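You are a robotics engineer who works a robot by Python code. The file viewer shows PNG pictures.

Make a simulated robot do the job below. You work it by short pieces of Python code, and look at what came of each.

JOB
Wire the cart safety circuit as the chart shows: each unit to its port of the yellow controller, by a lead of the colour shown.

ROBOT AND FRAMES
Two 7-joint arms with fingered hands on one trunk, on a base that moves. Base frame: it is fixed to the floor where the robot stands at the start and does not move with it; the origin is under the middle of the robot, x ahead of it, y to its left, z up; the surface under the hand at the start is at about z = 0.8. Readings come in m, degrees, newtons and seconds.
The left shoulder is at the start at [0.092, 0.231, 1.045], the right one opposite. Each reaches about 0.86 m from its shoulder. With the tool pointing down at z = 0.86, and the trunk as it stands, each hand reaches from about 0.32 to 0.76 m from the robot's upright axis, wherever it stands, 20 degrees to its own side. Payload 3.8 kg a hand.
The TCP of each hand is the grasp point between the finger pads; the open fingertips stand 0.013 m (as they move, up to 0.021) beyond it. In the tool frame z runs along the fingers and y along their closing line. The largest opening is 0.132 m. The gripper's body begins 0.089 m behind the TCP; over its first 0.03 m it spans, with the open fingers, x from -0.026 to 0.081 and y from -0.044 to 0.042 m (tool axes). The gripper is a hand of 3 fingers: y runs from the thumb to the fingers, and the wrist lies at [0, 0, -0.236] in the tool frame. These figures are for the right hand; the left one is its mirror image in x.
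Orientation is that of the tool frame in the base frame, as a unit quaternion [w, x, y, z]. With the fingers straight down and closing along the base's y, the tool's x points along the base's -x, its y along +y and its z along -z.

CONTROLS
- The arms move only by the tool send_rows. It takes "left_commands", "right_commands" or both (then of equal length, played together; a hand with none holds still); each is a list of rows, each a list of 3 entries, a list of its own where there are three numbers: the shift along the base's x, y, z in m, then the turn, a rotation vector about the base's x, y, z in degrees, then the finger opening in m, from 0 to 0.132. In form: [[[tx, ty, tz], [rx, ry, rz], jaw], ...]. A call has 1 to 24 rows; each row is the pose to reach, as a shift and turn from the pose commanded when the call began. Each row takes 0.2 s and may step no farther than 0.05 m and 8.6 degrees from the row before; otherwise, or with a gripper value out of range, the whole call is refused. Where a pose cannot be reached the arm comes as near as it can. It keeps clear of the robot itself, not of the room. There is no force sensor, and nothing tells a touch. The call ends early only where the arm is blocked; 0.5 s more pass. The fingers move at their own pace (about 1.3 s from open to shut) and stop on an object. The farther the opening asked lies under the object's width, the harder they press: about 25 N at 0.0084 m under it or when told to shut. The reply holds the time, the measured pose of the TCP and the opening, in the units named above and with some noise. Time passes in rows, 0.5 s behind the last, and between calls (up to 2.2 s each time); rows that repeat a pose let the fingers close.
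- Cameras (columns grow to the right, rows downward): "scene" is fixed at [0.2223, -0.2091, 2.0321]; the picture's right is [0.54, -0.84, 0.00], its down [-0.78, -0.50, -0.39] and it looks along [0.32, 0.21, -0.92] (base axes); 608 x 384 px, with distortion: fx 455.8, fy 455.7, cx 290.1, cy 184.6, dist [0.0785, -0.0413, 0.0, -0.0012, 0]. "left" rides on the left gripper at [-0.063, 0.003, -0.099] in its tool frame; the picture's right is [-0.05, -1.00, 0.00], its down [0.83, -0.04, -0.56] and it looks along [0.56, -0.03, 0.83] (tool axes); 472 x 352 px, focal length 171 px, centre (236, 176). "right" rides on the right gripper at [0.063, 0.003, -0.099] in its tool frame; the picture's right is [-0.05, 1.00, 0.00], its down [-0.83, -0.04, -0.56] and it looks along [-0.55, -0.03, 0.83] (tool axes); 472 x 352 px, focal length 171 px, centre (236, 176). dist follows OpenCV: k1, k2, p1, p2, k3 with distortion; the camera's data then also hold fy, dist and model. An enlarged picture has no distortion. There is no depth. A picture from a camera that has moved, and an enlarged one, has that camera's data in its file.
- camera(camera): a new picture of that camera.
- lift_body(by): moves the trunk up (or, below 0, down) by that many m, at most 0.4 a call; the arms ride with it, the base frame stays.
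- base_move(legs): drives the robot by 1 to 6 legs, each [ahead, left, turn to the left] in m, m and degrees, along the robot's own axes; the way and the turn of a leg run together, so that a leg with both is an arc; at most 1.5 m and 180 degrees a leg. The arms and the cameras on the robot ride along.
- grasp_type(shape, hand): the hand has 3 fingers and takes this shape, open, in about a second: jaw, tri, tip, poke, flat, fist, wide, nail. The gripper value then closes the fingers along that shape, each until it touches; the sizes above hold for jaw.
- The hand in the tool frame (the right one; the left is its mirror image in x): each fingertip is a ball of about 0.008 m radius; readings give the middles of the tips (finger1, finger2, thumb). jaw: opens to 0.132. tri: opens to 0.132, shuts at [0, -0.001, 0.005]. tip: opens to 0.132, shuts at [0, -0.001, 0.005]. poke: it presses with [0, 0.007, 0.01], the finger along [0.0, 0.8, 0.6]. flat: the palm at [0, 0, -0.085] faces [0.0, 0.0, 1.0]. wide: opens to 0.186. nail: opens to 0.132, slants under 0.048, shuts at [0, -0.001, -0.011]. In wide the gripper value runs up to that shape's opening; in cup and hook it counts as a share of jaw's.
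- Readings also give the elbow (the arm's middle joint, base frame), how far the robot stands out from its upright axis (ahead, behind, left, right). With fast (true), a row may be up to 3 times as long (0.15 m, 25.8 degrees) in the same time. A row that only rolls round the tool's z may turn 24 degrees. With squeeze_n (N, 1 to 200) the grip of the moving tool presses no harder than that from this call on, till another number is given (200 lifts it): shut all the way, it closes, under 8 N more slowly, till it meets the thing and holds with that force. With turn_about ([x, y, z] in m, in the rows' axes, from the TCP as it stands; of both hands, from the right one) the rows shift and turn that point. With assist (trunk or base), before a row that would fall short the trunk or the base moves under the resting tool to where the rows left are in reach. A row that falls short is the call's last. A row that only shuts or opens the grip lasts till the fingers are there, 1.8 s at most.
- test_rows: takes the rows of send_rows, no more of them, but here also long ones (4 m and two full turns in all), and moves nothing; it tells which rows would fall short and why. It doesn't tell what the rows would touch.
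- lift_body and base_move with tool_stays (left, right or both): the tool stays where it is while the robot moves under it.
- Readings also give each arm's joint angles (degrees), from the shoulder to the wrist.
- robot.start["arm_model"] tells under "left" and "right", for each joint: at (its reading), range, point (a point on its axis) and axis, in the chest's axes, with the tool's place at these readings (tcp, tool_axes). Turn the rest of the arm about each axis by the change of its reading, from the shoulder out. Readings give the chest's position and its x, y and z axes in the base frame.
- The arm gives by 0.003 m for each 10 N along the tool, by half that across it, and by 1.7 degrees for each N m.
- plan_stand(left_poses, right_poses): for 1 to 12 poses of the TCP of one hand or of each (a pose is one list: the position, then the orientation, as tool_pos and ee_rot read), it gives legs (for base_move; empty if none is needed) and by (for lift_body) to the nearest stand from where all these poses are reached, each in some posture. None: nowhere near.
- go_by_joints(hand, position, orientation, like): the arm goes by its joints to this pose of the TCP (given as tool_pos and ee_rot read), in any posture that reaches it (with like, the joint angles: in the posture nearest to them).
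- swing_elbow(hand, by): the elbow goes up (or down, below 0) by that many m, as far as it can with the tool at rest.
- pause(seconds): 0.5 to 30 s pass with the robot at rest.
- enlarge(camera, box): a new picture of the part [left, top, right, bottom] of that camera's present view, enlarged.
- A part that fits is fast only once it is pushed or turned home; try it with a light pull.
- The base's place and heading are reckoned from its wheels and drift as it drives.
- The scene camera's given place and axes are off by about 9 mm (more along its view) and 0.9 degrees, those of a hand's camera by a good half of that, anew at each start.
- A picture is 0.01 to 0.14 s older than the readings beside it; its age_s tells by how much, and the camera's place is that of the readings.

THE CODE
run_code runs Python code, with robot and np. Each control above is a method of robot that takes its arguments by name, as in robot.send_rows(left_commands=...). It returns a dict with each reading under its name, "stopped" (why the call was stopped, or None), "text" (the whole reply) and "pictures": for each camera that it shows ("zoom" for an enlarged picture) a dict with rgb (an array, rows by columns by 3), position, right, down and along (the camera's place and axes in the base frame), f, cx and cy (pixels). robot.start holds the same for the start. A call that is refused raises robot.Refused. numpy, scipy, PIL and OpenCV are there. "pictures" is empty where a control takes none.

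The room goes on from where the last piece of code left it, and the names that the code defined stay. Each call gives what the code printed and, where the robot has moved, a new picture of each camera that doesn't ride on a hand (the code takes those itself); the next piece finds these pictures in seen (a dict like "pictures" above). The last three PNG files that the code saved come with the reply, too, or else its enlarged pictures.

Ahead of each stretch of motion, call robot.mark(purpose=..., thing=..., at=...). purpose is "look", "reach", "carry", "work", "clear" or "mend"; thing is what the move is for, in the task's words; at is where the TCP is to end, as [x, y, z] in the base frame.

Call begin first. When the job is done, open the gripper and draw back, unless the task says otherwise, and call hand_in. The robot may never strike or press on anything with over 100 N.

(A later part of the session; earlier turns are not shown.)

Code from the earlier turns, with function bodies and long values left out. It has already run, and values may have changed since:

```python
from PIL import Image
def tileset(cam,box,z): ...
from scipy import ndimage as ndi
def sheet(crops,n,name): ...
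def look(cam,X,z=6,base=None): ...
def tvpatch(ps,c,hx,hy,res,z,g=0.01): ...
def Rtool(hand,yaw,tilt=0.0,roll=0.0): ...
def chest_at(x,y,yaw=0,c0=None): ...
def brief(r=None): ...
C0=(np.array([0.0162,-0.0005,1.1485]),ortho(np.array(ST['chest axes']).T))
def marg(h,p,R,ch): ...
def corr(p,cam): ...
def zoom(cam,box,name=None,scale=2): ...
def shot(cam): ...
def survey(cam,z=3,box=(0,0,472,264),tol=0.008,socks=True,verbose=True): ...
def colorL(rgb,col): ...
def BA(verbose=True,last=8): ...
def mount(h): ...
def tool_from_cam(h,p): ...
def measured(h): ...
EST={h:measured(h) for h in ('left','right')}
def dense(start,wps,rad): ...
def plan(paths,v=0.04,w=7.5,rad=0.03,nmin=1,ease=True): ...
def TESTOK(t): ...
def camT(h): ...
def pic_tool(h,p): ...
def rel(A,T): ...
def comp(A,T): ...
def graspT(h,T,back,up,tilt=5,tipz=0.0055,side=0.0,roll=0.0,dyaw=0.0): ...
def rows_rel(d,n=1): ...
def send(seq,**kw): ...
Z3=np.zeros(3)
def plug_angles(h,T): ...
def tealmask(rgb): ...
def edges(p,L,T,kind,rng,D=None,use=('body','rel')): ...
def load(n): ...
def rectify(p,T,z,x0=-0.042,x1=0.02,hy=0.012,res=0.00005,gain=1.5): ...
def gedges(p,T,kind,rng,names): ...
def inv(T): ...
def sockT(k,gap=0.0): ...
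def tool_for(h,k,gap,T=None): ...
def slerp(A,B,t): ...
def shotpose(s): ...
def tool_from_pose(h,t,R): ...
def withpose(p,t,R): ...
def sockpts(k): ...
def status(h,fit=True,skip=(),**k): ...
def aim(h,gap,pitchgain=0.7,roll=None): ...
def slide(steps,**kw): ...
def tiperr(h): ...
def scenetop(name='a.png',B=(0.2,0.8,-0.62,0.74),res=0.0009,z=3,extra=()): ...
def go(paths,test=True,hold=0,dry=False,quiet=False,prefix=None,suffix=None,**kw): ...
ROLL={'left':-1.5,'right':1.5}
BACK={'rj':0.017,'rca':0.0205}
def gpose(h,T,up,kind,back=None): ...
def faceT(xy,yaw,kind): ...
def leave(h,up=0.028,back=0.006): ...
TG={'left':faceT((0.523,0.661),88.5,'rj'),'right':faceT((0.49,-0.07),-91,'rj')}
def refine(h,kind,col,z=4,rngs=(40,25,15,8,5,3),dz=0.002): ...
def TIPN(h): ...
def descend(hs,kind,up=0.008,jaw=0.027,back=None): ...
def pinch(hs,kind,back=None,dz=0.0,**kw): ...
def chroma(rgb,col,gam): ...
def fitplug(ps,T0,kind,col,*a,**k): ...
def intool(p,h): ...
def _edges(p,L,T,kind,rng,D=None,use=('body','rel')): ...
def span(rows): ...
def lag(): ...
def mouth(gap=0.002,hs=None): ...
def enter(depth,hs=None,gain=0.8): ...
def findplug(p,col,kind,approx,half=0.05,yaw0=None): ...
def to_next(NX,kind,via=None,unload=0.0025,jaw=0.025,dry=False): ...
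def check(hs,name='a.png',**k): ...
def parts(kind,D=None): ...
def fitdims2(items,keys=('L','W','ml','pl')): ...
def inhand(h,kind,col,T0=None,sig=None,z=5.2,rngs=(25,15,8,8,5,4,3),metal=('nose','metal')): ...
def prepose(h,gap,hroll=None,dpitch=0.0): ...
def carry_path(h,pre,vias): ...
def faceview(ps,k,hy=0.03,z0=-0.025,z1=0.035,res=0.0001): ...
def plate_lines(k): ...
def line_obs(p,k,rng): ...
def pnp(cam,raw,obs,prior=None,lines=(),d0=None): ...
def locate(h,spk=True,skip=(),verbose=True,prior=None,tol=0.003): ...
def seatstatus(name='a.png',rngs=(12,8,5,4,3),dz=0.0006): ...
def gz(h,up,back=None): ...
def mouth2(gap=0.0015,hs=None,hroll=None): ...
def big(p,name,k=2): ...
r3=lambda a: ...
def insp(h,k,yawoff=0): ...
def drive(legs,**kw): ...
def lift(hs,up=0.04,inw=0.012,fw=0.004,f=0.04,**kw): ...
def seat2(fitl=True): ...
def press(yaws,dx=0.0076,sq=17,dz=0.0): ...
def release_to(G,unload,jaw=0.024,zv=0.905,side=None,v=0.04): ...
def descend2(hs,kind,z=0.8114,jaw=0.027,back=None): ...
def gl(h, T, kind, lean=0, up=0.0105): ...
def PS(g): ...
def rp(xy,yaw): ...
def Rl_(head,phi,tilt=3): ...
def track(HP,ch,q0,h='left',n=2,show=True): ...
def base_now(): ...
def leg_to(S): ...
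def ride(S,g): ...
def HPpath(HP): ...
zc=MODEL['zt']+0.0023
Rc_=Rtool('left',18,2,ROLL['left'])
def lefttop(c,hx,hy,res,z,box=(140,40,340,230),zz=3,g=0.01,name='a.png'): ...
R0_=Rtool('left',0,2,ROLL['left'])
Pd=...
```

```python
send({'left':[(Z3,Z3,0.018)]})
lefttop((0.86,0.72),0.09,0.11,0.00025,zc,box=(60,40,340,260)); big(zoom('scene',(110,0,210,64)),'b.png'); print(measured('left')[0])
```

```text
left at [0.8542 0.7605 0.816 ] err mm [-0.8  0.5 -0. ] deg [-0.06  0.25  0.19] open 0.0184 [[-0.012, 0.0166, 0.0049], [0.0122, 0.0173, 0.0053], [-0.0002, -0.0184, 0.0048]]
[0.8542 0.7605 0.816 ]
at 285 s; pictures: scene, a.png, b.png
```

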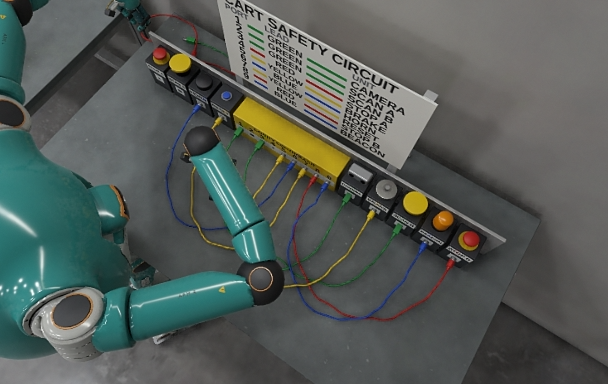

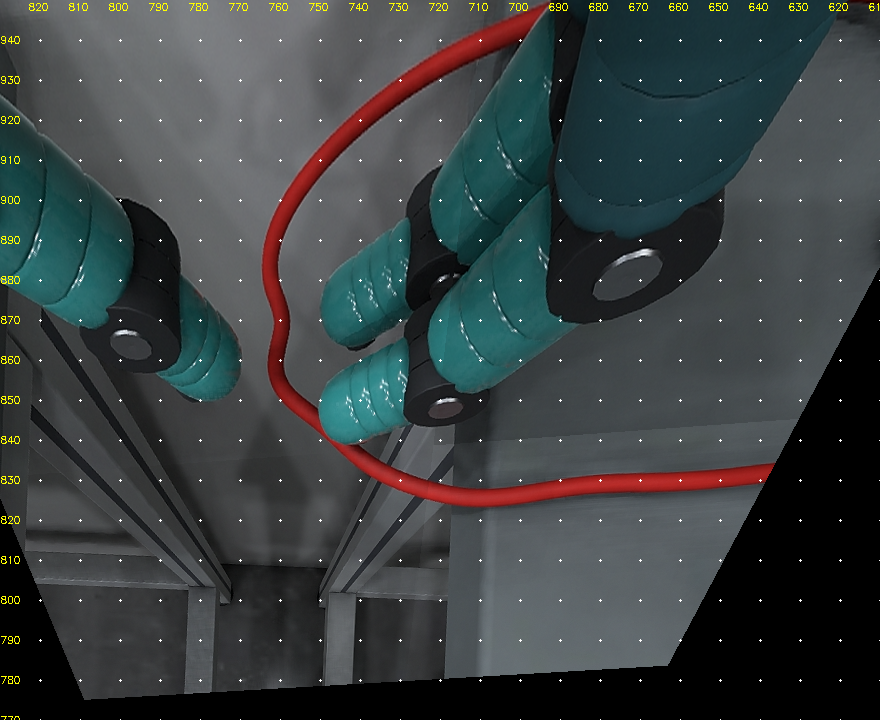

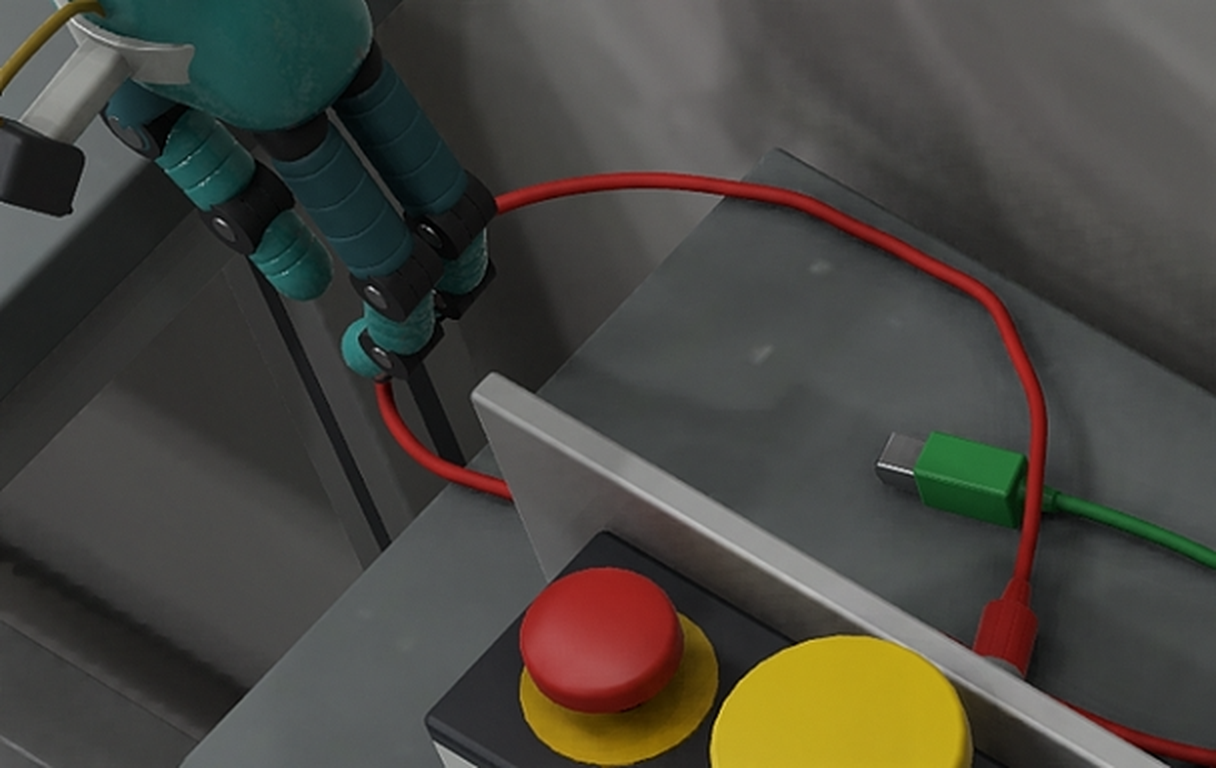

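```python
EST['left']=measured('left'); R8=Rtool('left',0,8,ROLL['left'])
go({'left':[(np.array([0.870,0.7615,0.816]),R8,0.018),(np.array([0.870,0.762,0.790]),R8,0.016)]},v=0.01,rad=0.004)
big(zoom('left',(156,80,316,200)),'b.png')
```

```text
left 7 rows; at [0.87   0.7615 0.7904] err mm [-0.  -0.5  0.4] deg [-0.1   0.3  -0.51] open 0.0167
at 287 s; pictures: scene, b.png
```

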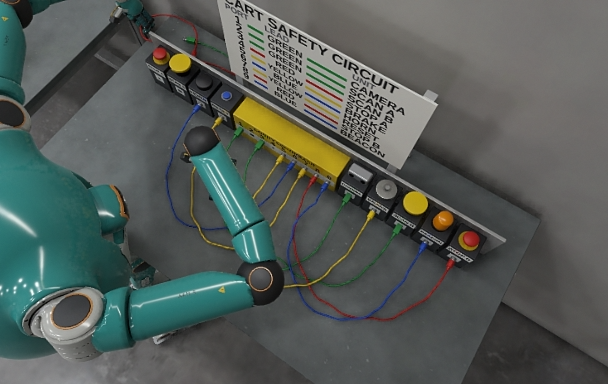

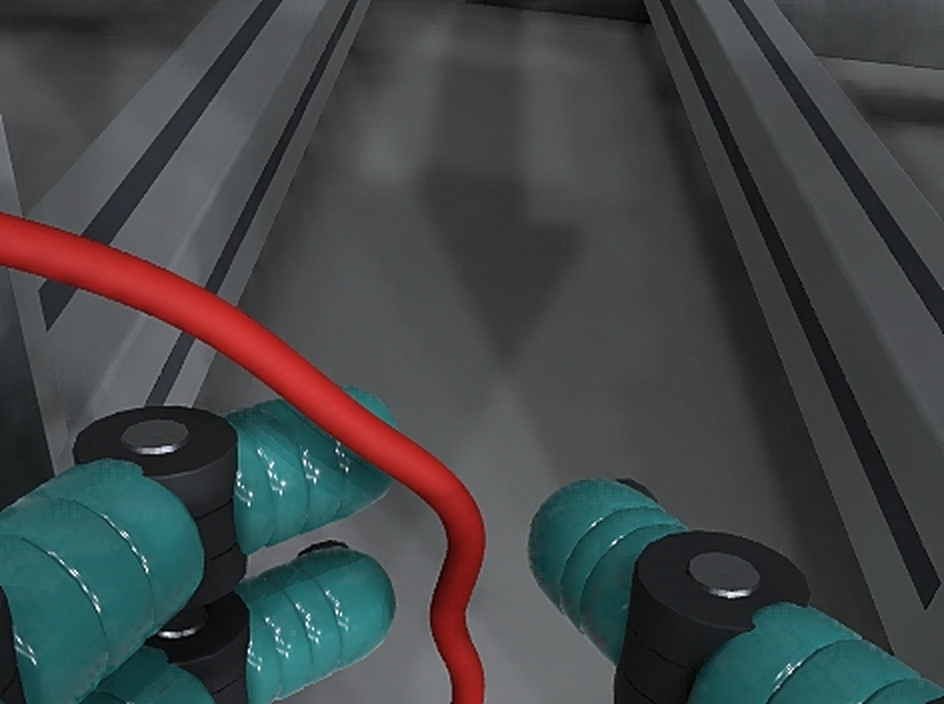

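```python
send({'left':[(Z3,Z3,0.0),(Z3,Z3,0.0)]},squeeze_n=15)
big(zoom('left',(156,80,316,230)),'b.png')
def Rt(head,tilt,roll=0): return Rtool('left',head,tilt,roll)
for S in [(0.10,0.20,0),(0.08,0.24,-8),(0.10,0.22,-5),(0.06,0.22,-10)]:
    ch=chest_at(*S,C0)
    print(S,[round(marg('left',np.array(p),R,ch)) for p,R in [((0.48,0.64,0.815),Rt(90,3)),((0.55,0.50,0.815),Rt(90,3)),((0.5,0.22,0.83),Rt(0,3)),insp('left','STOPA',-5),insp('left','4',-5),((0.52,0.65,1.27),Rt(0,45))]])
EST['left']=measured('left'); EST['right']=measured('right')
PL={'left':[(np.array([0.870,0.762,0.86]),R8,0),(np.array([0.868,0.71,1.0]),Rt(0,15),0),(np.array([0.862,0.62,1.2]),Rt(0,38),0),(np.array([0.855,0.585,1.35]),Rt(0,55),0),(np.array([0.85,0.58,1.49]),Rt(0,70),0)],
    'right':[(np.array([0.345,-0.08,0.97]),Rtool('right',-70,3,0),0.027)]}
rows=go(PL,v=0.036,rad=0.04,dry=True)
```

```text
left at [0.8702 0.7615 0.7909] err mm [ 0.2 -0.5  0.9] deg [-0.09  0.22 -0.44] open 0.0 [[-0.0117, 0.0012, 0.0037], [0.0117, 0.0007, 0.0043], [-0.0001, -0.002, 0.0023]]
(0.1, 0.2, 0) [30, 34, 33, 29, 16, 25]
(0.08, 0.24, -8) [24, 31, 35, 33, 14, 19]
(0.1, 0.22, -5) [24, 29, 31, 34, 19, 19]
(0.06, 0.22, -10) [29, 34, 34, 30, 15, 17]
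23 rows; test: every row is in reach
left fingertips at the last pose, as now bent (base frame): [[0.846, 0.588, 1.477], [0.855, 0.589, 1.5], [0.848, 0.591, 1.489]]
right fingertips at the last pose, as now bent (base frame): [[0.367, -0.059, 0.965], [0.375, -0.081, 0.966], [0.331, -0.085, 0.967]]
at 289 s; pictures: scene, b.png
```

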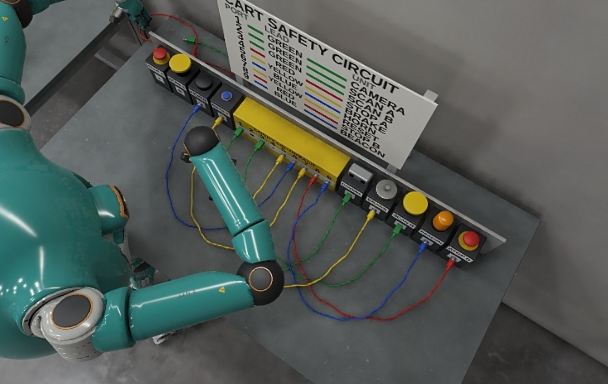

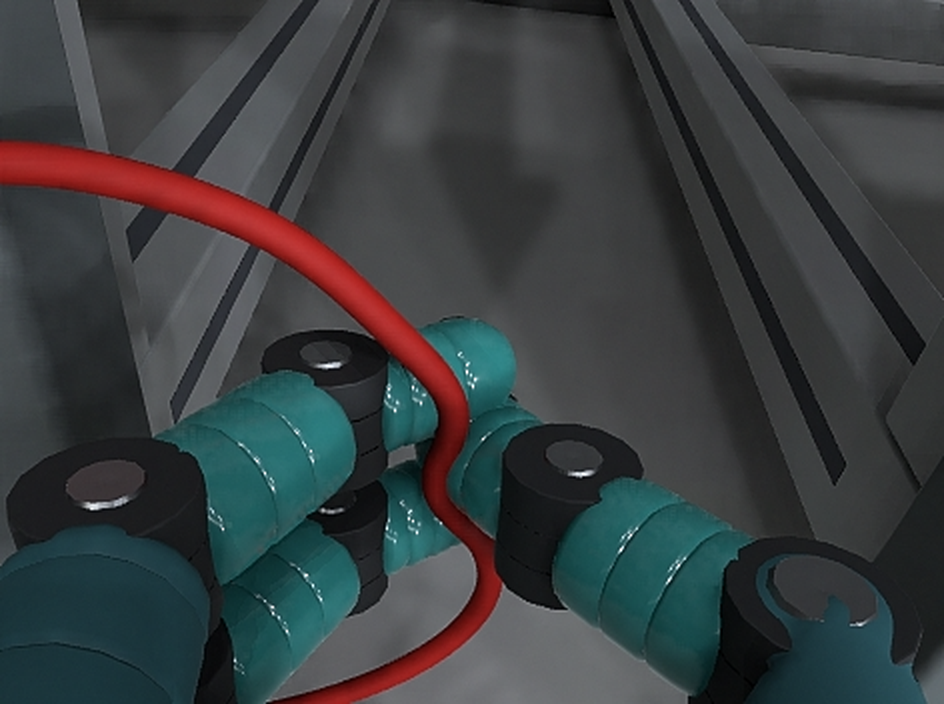

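```python
PL['left']=[(np.array([0.870,0.762,0.86]),R8,0),(np.array([0.868,0.71,1.0]),Rt(0,14),0),(np.array([0.862,0.62,1.2]),Rt(0,34),0),(np.array([0.855,0.585,1.35]),Rt(0,48),0),(np.array([0.85,0.58,1.49]),Rt(0,60),0)]
robot.mark(purpose='carry',thing='red lead: lift it out over the rack',at=[0.85,0.58,1.49])
go(PL,v=0.035,rad=0.04)
big(shot('left'),'a.png'); big(zoom('scene',(60,0,300,150)),'b.png'); brief()
```

```text
left 23 rows; at [0.849  0.5811 1.4907] err mm [-1.   1.1  0.7] deg [ 0.01 -0.4   0.16] open 0.0
right 23 rows; at [ 0.3454 -0.0795  0.9716] err mm [0.4 0.5 1.6] deg [ 0.09 -0.15 -0.15] open 0.0276
left [0.8471 0.591  1.4905] open 0.0 q [ 129   78  -41   69   49 -106  -64] elbow [0.56 0.69 1.34]
right [ 0.3511 -0.0762  0.9708] open 0.0276 q [ 72  92 -48 125  96 -90   5] elbow [ 0.06 -0.17  1.2 ]
base [0.1554, 0.39, -27.6] chest [0.1642, 0.3863, 1.1538] [0.8571, -0.443, -0.2628] trunk [-0.447, 0.034] t 293.9 stopped None
at 296 s; pictures: scene, a.png, b.png
```

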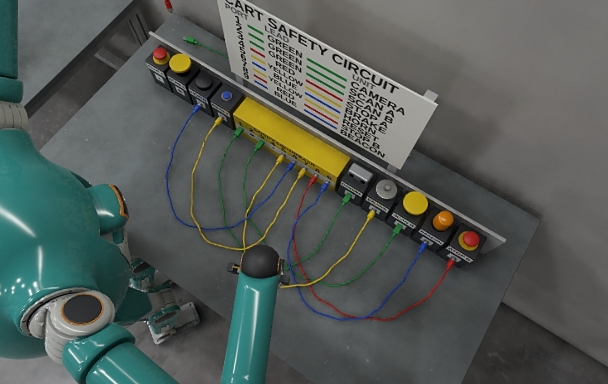

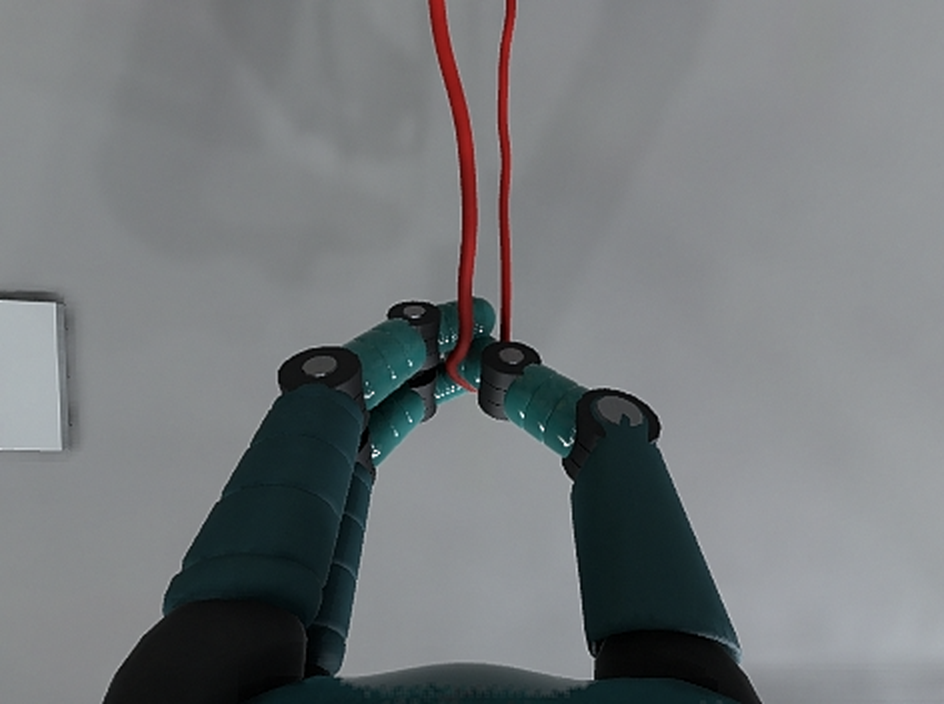

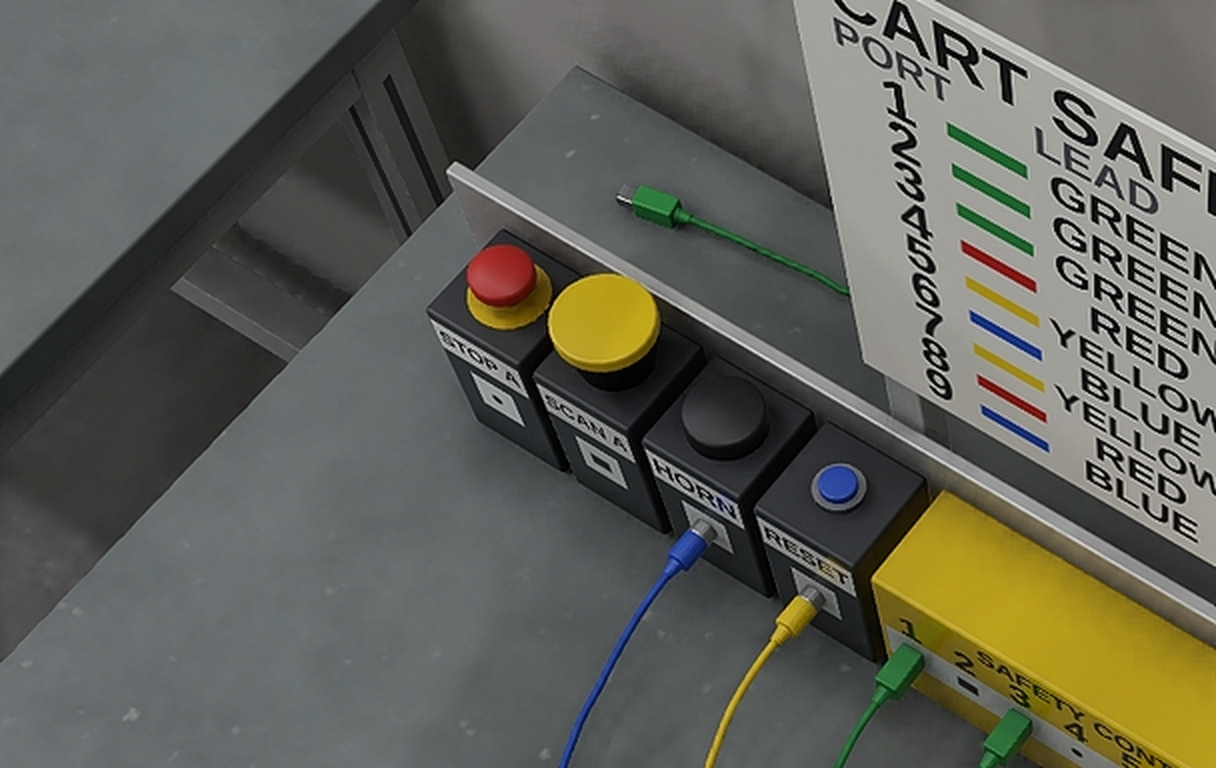

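```python
S2=np.array([0.10,0.215,-4.]); print(leg_to(S2))
robot.mark(purpose='carry',thing='red lead to the free table in front',at=[0.52,0.66,1.32])
drive([leg_to(S2)]); print(base_now())
for h in ('left','right'): EST[h]=measured(h)
print(EST['left'][0])
go({'left':[(np.array([0.58,0.665,1.46]),Rt(0,55),0),(np.array([0.53,0.66,1.39]),Rt(0,46),0),(np.array([0.52,0.655,1.31]),Rt(0,38),0)]},v=0.022,rad=0.04)
survey('right',tol=0.016,socks=False); BA(last=1)
big(shot('scene'),'a.png'); big(shot('left'),'b.png')
```

```text
[-0.00472847245832748, -0.18404141974072113, 24.293620302602406]
left [0.6512 0.6812 1.4901] open 0.0 q [ 129   78  -40   69   49 -106  -64] elbow [0.35 0.66 1.34]
right [ 0.4698 -0.1303  0.9724] open 0.0276 q [ 72  92 -48 125  96 -90   4] elbow [ 0.24 -0.33  1.21]
base [0.0994, 0.2173, -3.0] chest [0.1091, 0.2158, 1.1556] [0.9633, -0.0552, -0.2627] trunk [-0.45, 0.032] t 299.0 stopped None
[ 0.0972  0.2171 -3.6936]
[0.655  0.6738 1.4905]
left 14 rows; at [0.5196 0.6541 1.3116] err mm [-0.4 -0.9  1.6] deg [ 0.21 -0.03  0.22] open 0.0
right specks 38 matched 22 offset [ 0.0015 -0.0003]
scene mm [-6.62 -3.03 11.29] deg [ 1.19 -0.56 -1.2 ] sd [1.05 1.3  1.83] [0.05 0.04 0.06]
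left mm [ 0.45 -4.51 -3.22] deg [ 0.33 -0.25  0.14] sd [0.43 1.12 1.41] [0.03 0.04 0.05]
right mm [ 0.52  1.57 -2.71] deg [-0.46  0.06  0.23] sd [0.47 1.09 1.44] [0.03 0.04 0.05]
{'zt': 0.7982, 'x0': 0.6842, 'th': -0.0427, 'zs': 0.8503} sd [0.0018 0.0006 0.0011 0.0018] {1: array([ 0.0001,  0.0006, -0.0011]), 2: array([-0.0004,  0.0006, -0.0011]), 3: array([ 0.0005,  0.0007, -0.0024]), 4: array([ 0.0005,  0.0009, -0.0022]), 5: array([-0.001 ,  0.    , -0.0044]), 6: array([-0.0011, -0.    , -0.0044]), 7: array([-0.0048,  0.001 , -0.0121]), 8: array([-0.0027,  0.0011, -0.0139])}
18 right 22 med 0.83 max 14.1 [ 0.    0.37 -0.5 ] [-0.08 -0.04 -0.03]
at 314 s; pictures: scene, a.png, b.png
```

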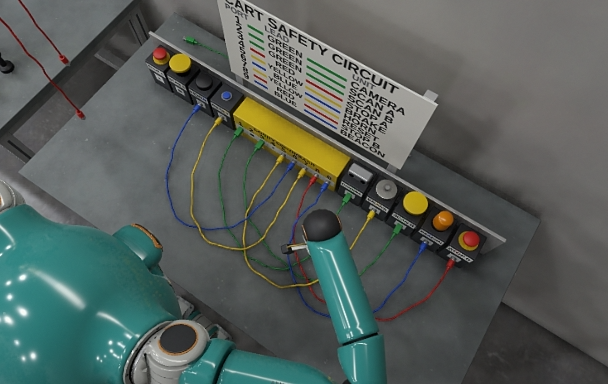

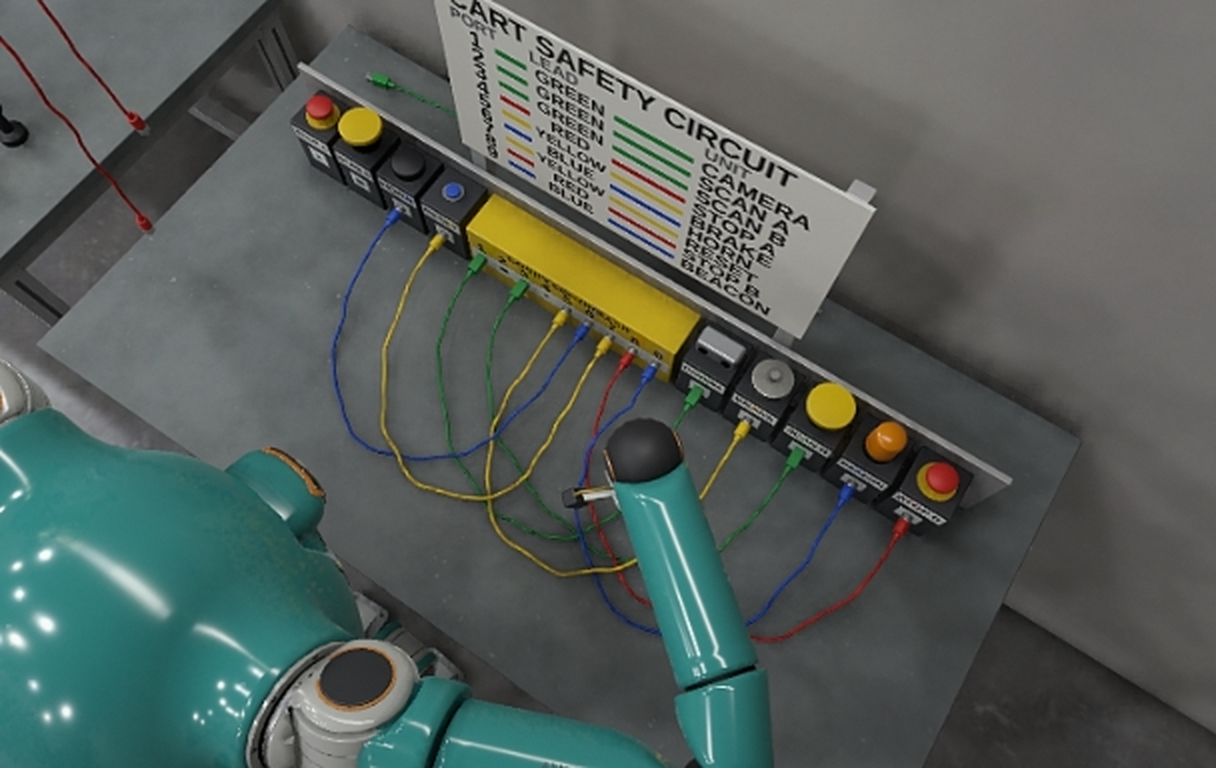

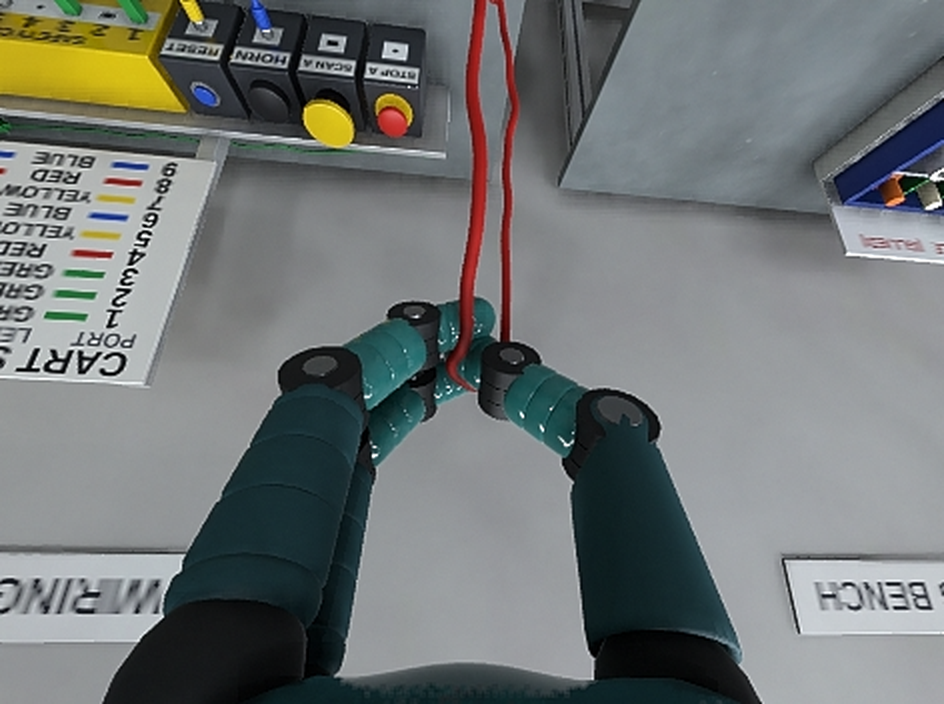

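```python
def ray(p,u,v):
    d=np.array(p['along'])+np.array(p['right'])*(u-p['cx'])/p['f']+np.array(p['down'])*(v-p['cy'])/p['f']; return np.array(p['position']),d
ims=[]
for i in range(3):
    q=corr(zoom('scene',(0,0,190,150)),'scene'); m=(colorL(q['rgb'],'R')>0.25); lab,n=ndi.label(m,np.ones((3,3)))
    out=[]
    for k in range(1,n+1):
        rr,cc=np.nonzero(lab==k)
        if rr.max()-rr.min()>60:
            j=rr.argmax(); o,d=ray(q,cc[rr>rr.max()-4].mean(),rr[j]); out.append([np.round(o+d*(y-o[1])/d[1],3).tolist() for y in (0.655,)])
    print(out); ims.append(q['rgb'])
sheet(ims,3,'a.png')
```

```text
[[[0.551, 0.655, 1.028]], [[0.485, 0.655, 0.848]]]
[[[0.539, 0.655, 1.035]], [[0.48, 0.655, 0.872]]]
[[[0.551, 0.655, 1.034]], [[0.474, 0.655, 0.883]]]
at 318 s; pictures: a.png
```

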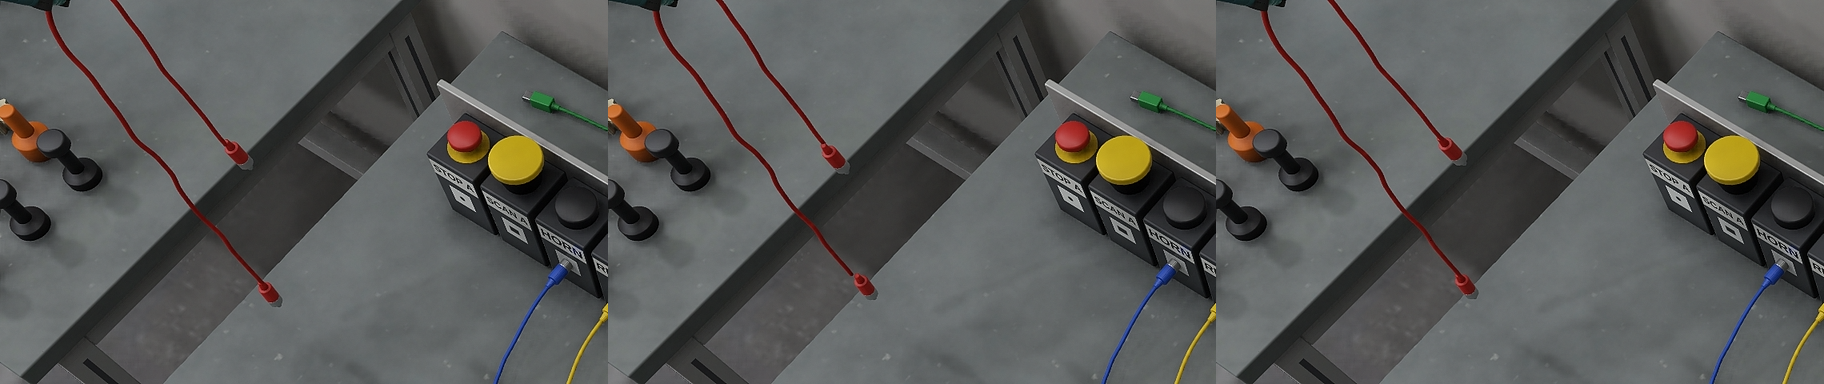

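```python
robot.mark(purpose='carry',thing='red lead: lay it on the free table',at=[0.49,0.28,0.85])
P={'left':[(np.array([0.60,0.662,1.285]),Rt(0,36),0),(np.array([0.607,0.658,1.256]),Rt(0,34),0),(np.array([0.55,0.61,1.215]),Rt(0,30),0),(np.array([0.485,0.55,1.125]),Rt(0,22),0)]}
go(P,v=0.016,rad=0.02)
big(zoom('scene',(0,20,260,200)),'a.png'); big(shot('left'),'b.png')
```

```text
left 23 rows; at [0.4874 0.5477 1.124 ] err mm [ 2.4 -2.3 -1. ] deg [-0.03 -0.08 -0.1 ] open 0.0
at 326 s; pictures: scene, a.png, b.png
```

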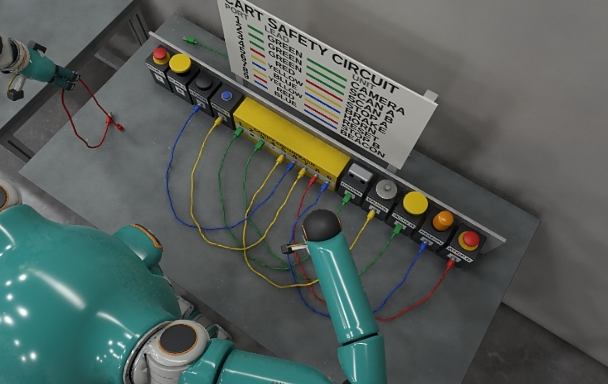

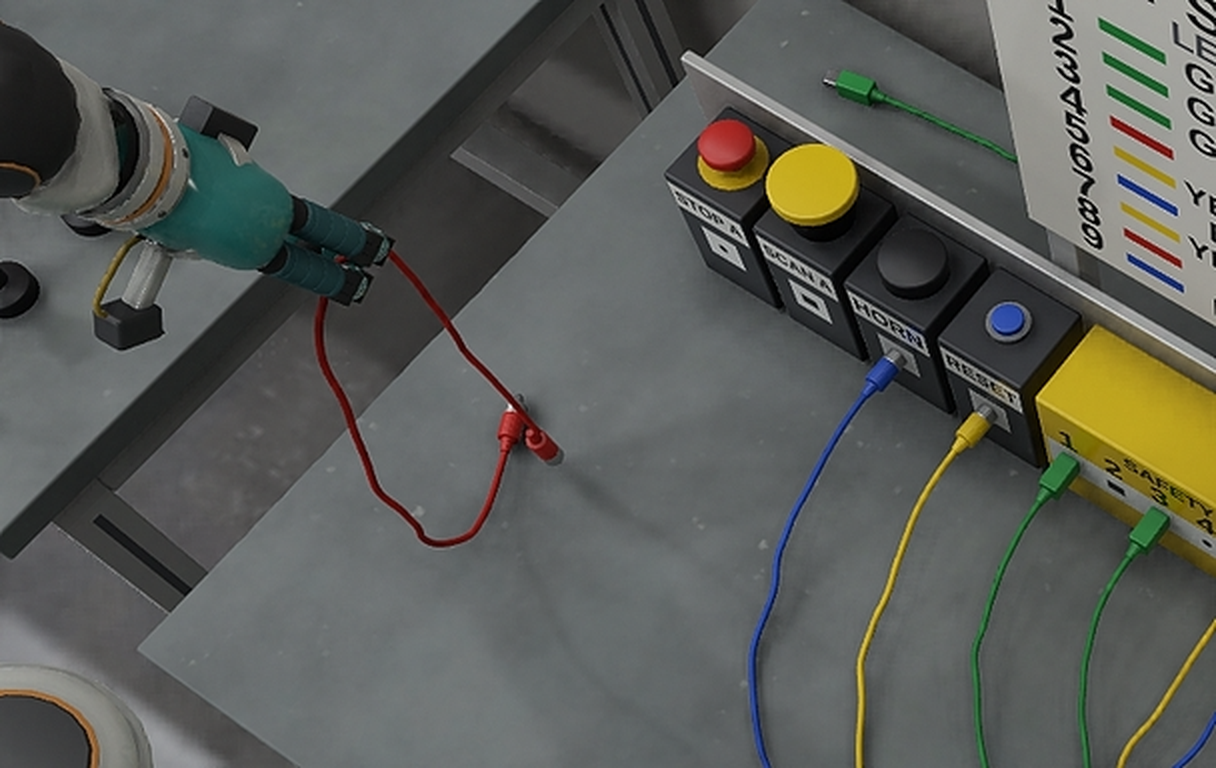

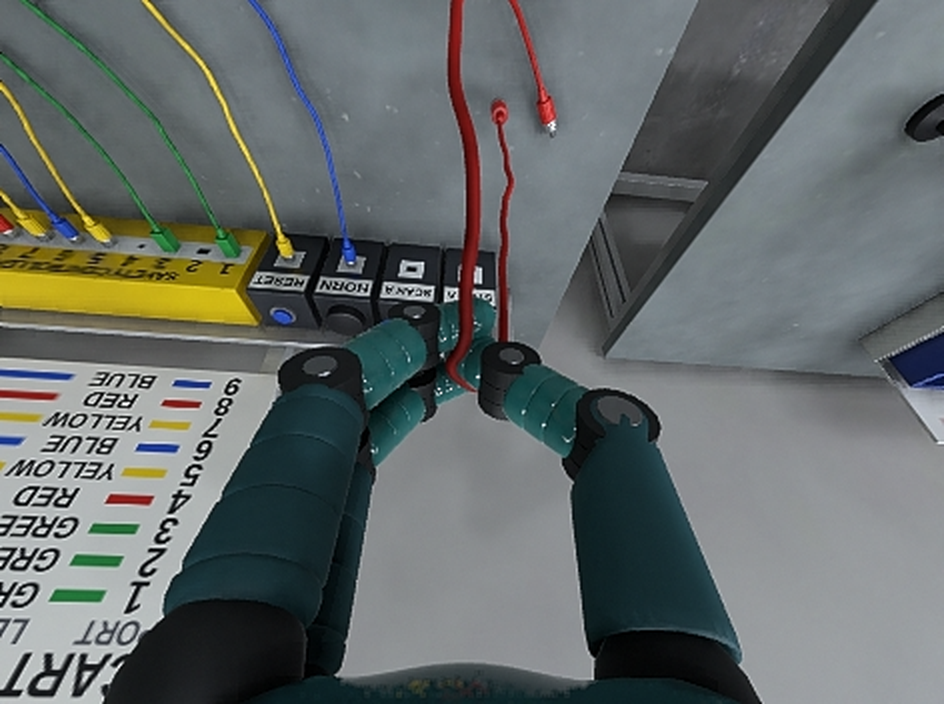

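```python
P={'left':[(np.array([0.487,0.528,1.088]),Rt(0,19),0),(np.array([0.487,0.46,1.048]),Rt(0,15),0),(np.array([0.49,0.34,0.925]),Rt(0,6),0),(np.array([0.492,0.295,0.845]),Rt(0,3),0)]}
go(P,v=0.018,rad=0.02)
big(shot('left'),'b.png'); T=scenetop('a.png',B=(0.25,0.75,0.1,0.75),res=0.0006,z=5)
```

```text
left 24 rows; at [0.4948 0.2925 0.8444] err mm [ 2.8 -2.5 -0.6] deg [ 0.07 -0.17 -0.16] open 0.0
at 335 s; pictures: scene, b.png, a.png
```

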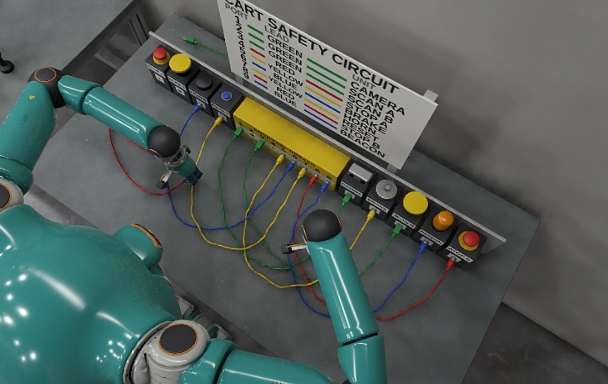

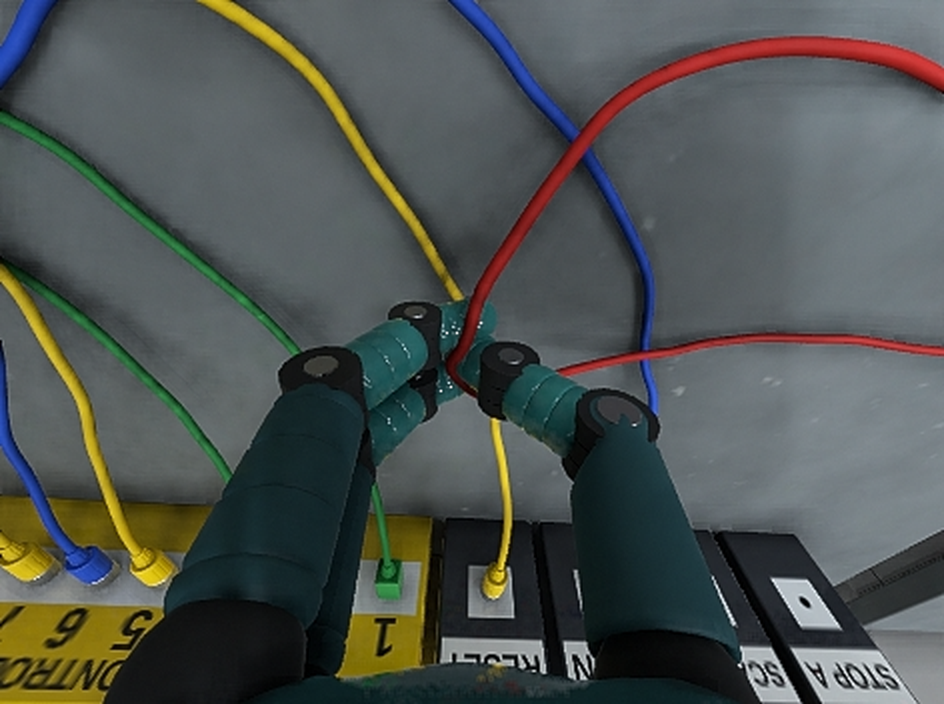

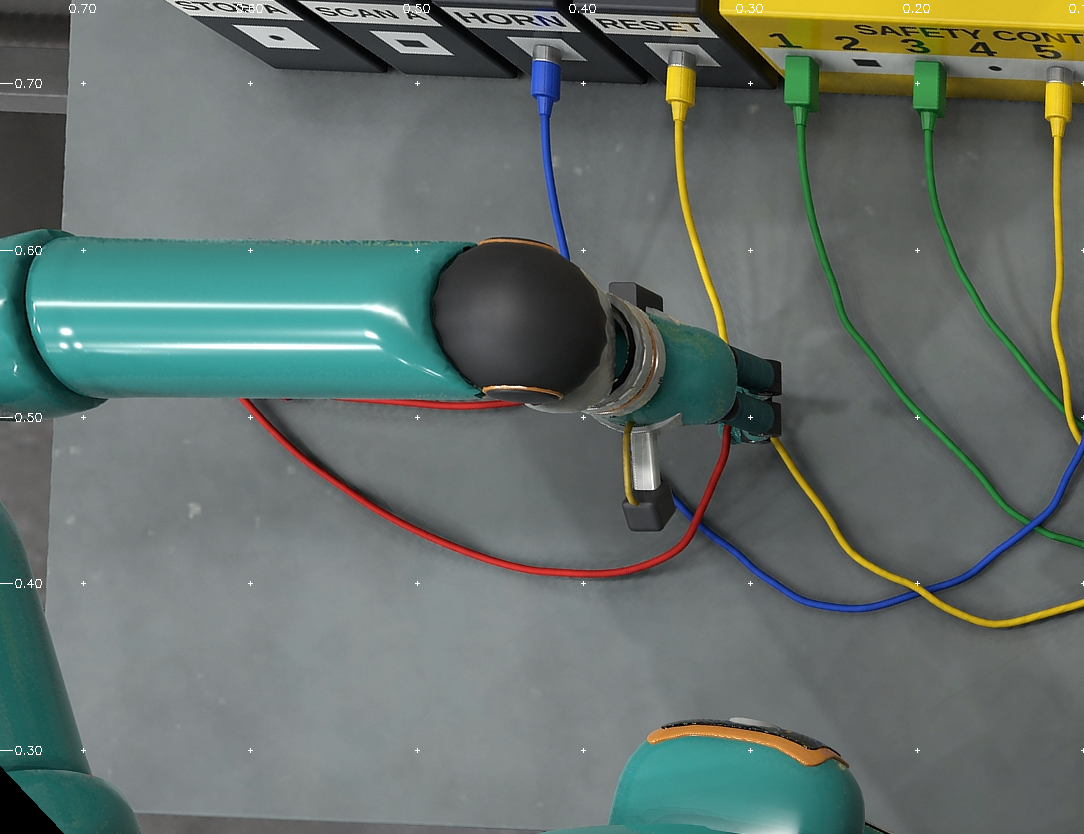

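```python
R3=Rt(0,3)
go({'left':[(np.array([0.492,0.243,0.838]),R3,0)]},v=0.014,test=False)
robot.mark(purpose='reach',thing='red plug for STOP A',at=[0.52,0.61,0.815])
A=EST['left']
go({'left':[(A[0]+[0,0.008,0.004],R3,0.034),(A[0]+[0,0.02,0.04],R3,0.034),(np.array([0.50,0.40,0.93]),Rt(20,3),0.027),(np.array([0.515,0.53,0.92]),Rt(45,3,-1.5),0.027)]},prefix={'left':[(Z3,0.034)]},v=0.03,rad=0.02)
big(shot('left'),'b.png'); T=scenetop('a.png',B=(0.25,0.75,0.1,0.75),res=0.0006,z=5)
```

```text
left 6 rows; at [0.4953 0.2409 0.8375] err mm [ 3.3 -2.1 -0.5] deg [ 0.05 -0.22 -0.19] open 0.0
left 14 rows; at [0.5167 0.5265 0.9204] err mm [ 1.7 -3.5  0.4] deg [ 0.01  0.13 -0.18] open 0.0289
at 342 s; pictures: scene, b.png, a.png
```

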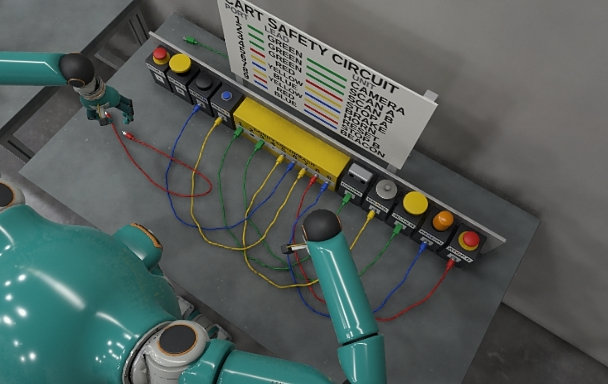

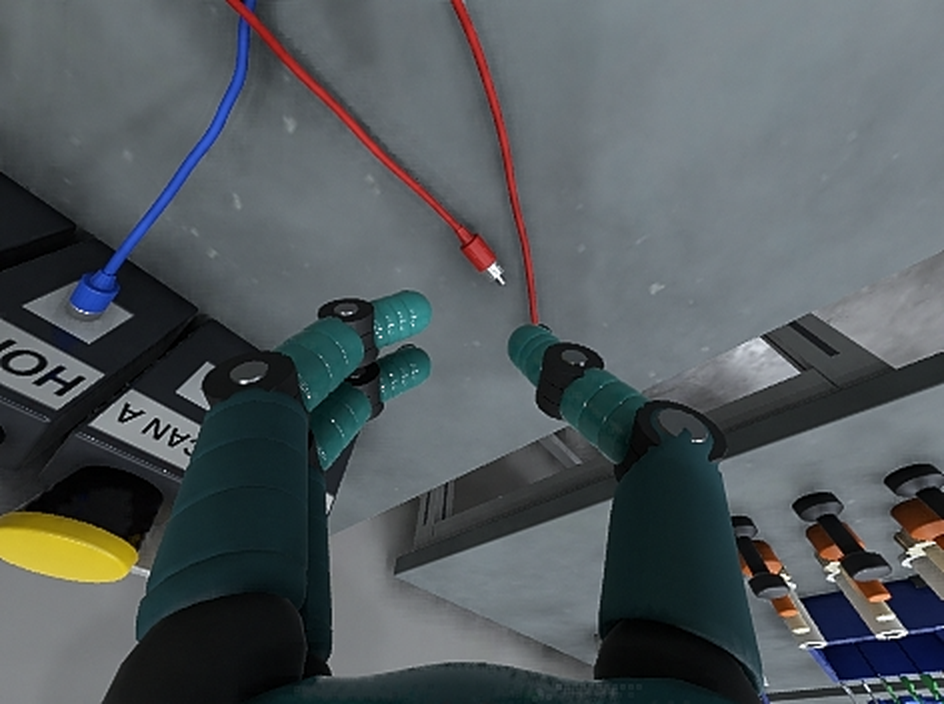

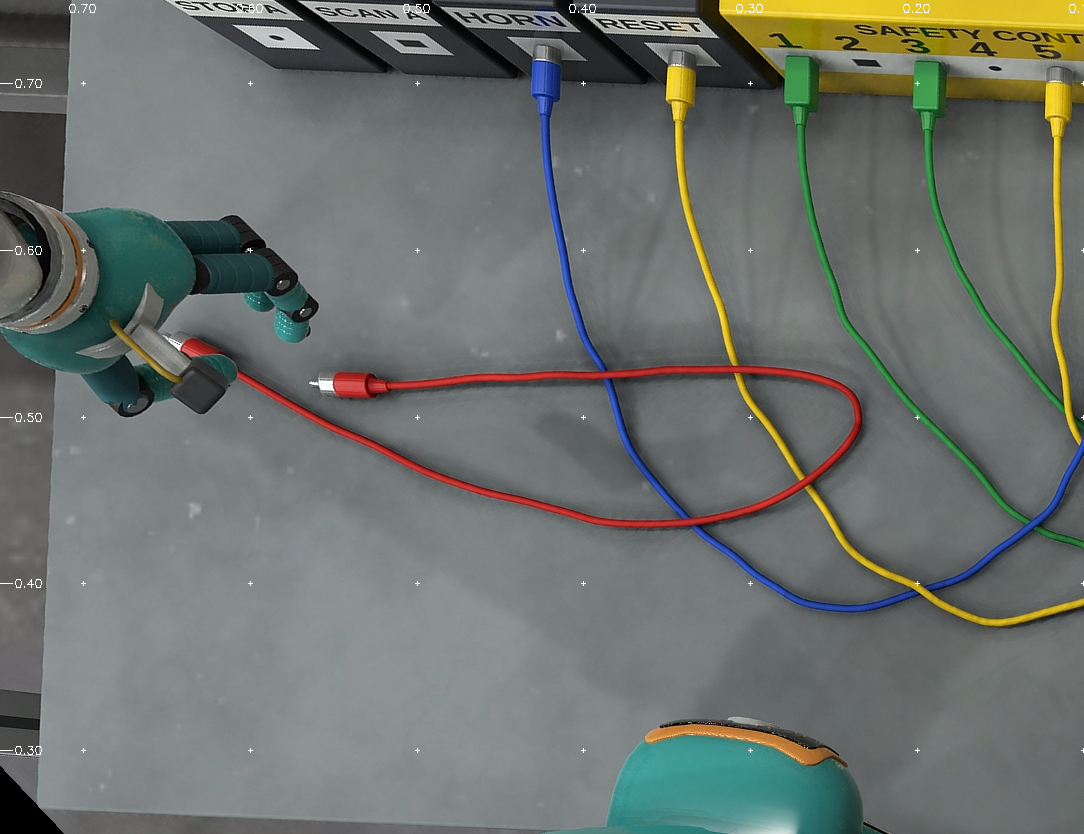

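```python
COL='R'; KIND='rca'; JOB={'left':'4'}; BACK['rca']=0.0176
TG['left']=findplug(look('left',np.r_[0.52,0.543,0.805],4),'R','rca',(0.52,0.543),half=0.035)
robot.mark(purpose='reach',thing='red plug for port 4',at=gpose('left',TG['left'],0.01,'rca')[0].tolist())
EST['left']=measured('left'); g=gpose('left',TG['left'],0.034,'rca')
go({'left':[(g[0]+[0,0,0.03],slerp(EST['left'][1],g[1],0.85),0.025),(g[0],g[1],0.024)]},v=0.02,rad=0.015)
im=refine('left','rca','R'); sheet([im],1,'a.png')
```

```text
found R [0.5202 0.5521 0.8057] yaw 87.5 77 0.39
left 9 rows; at [0.5211 0.5348 0.8374] err mm [ 1.8  0.6 -0.3] deg [0.17 0.2  0.2 ] open 0.0251
left plug [0.52   0.5527 0.8047] yaw 87.6 157 0.36 tips in plug frame mm [[-29.8, -22.3, 26.8], [-5.8, -22.2, 27.5], [-18.0, 19.8, 27.6]]
at 345 s; pictures: scene, a.png
```

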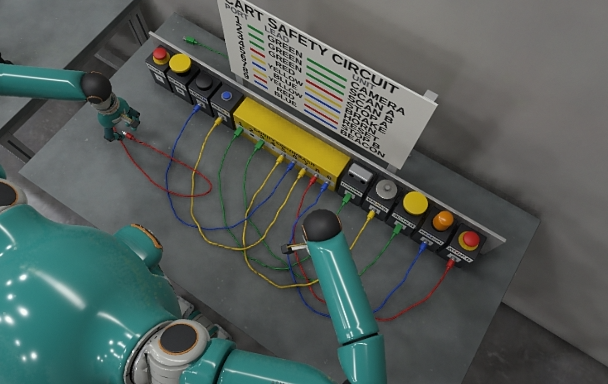

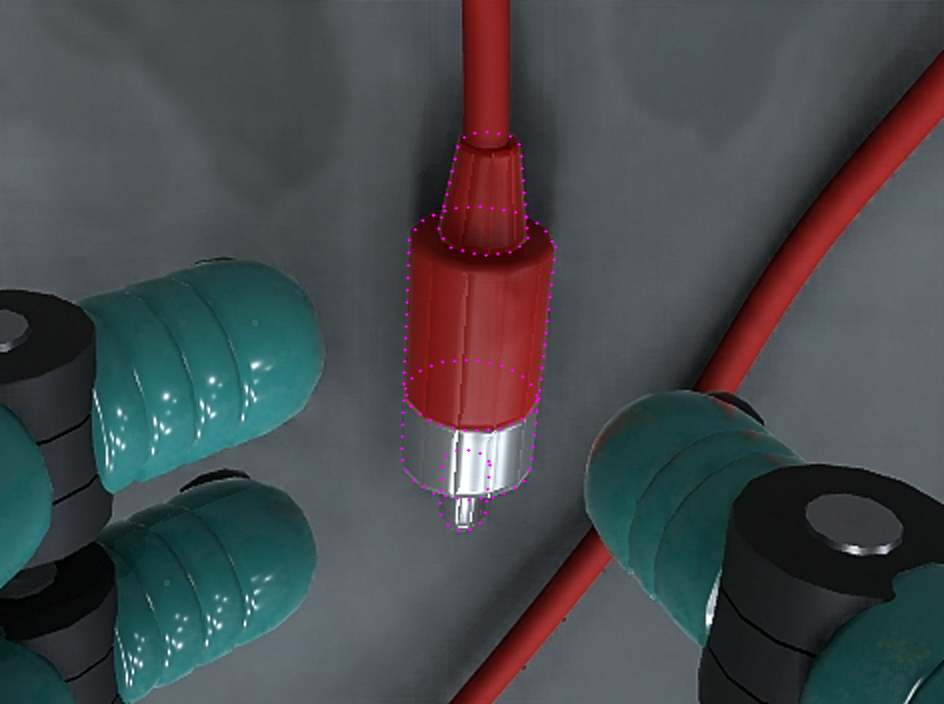

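```python
g=gpose('left',TG['left'],0.008,'rca'); g[0][2]=0.811; g[0][0]+=0.001; mid=g[0]+[0,0,0.014]
go({'left':[(mid,g[1],0.021),(g[0],g[1],0.021)]},v=0.012,nmin=4,rad=0.006,test=False)
im=refine('left','rca','R'); sheet([im],1,'a.png')
```

```text
left 5 rows; at [0.521  0.536  0.8141] err mm [1.  1.2 3.1] deg [-0.37 -0.09  0.14] open 0.0217
left plug [0.5204 0.5522 0.8052] yaw 88.7 174 0.54 tips in plug frame mm [[-29.1, -19.9, 3.8], [-5.1, -20.3, 4.2], [-16.5, 18.6, 4.4]]
at 347 s; pictures: scene, a.png
```

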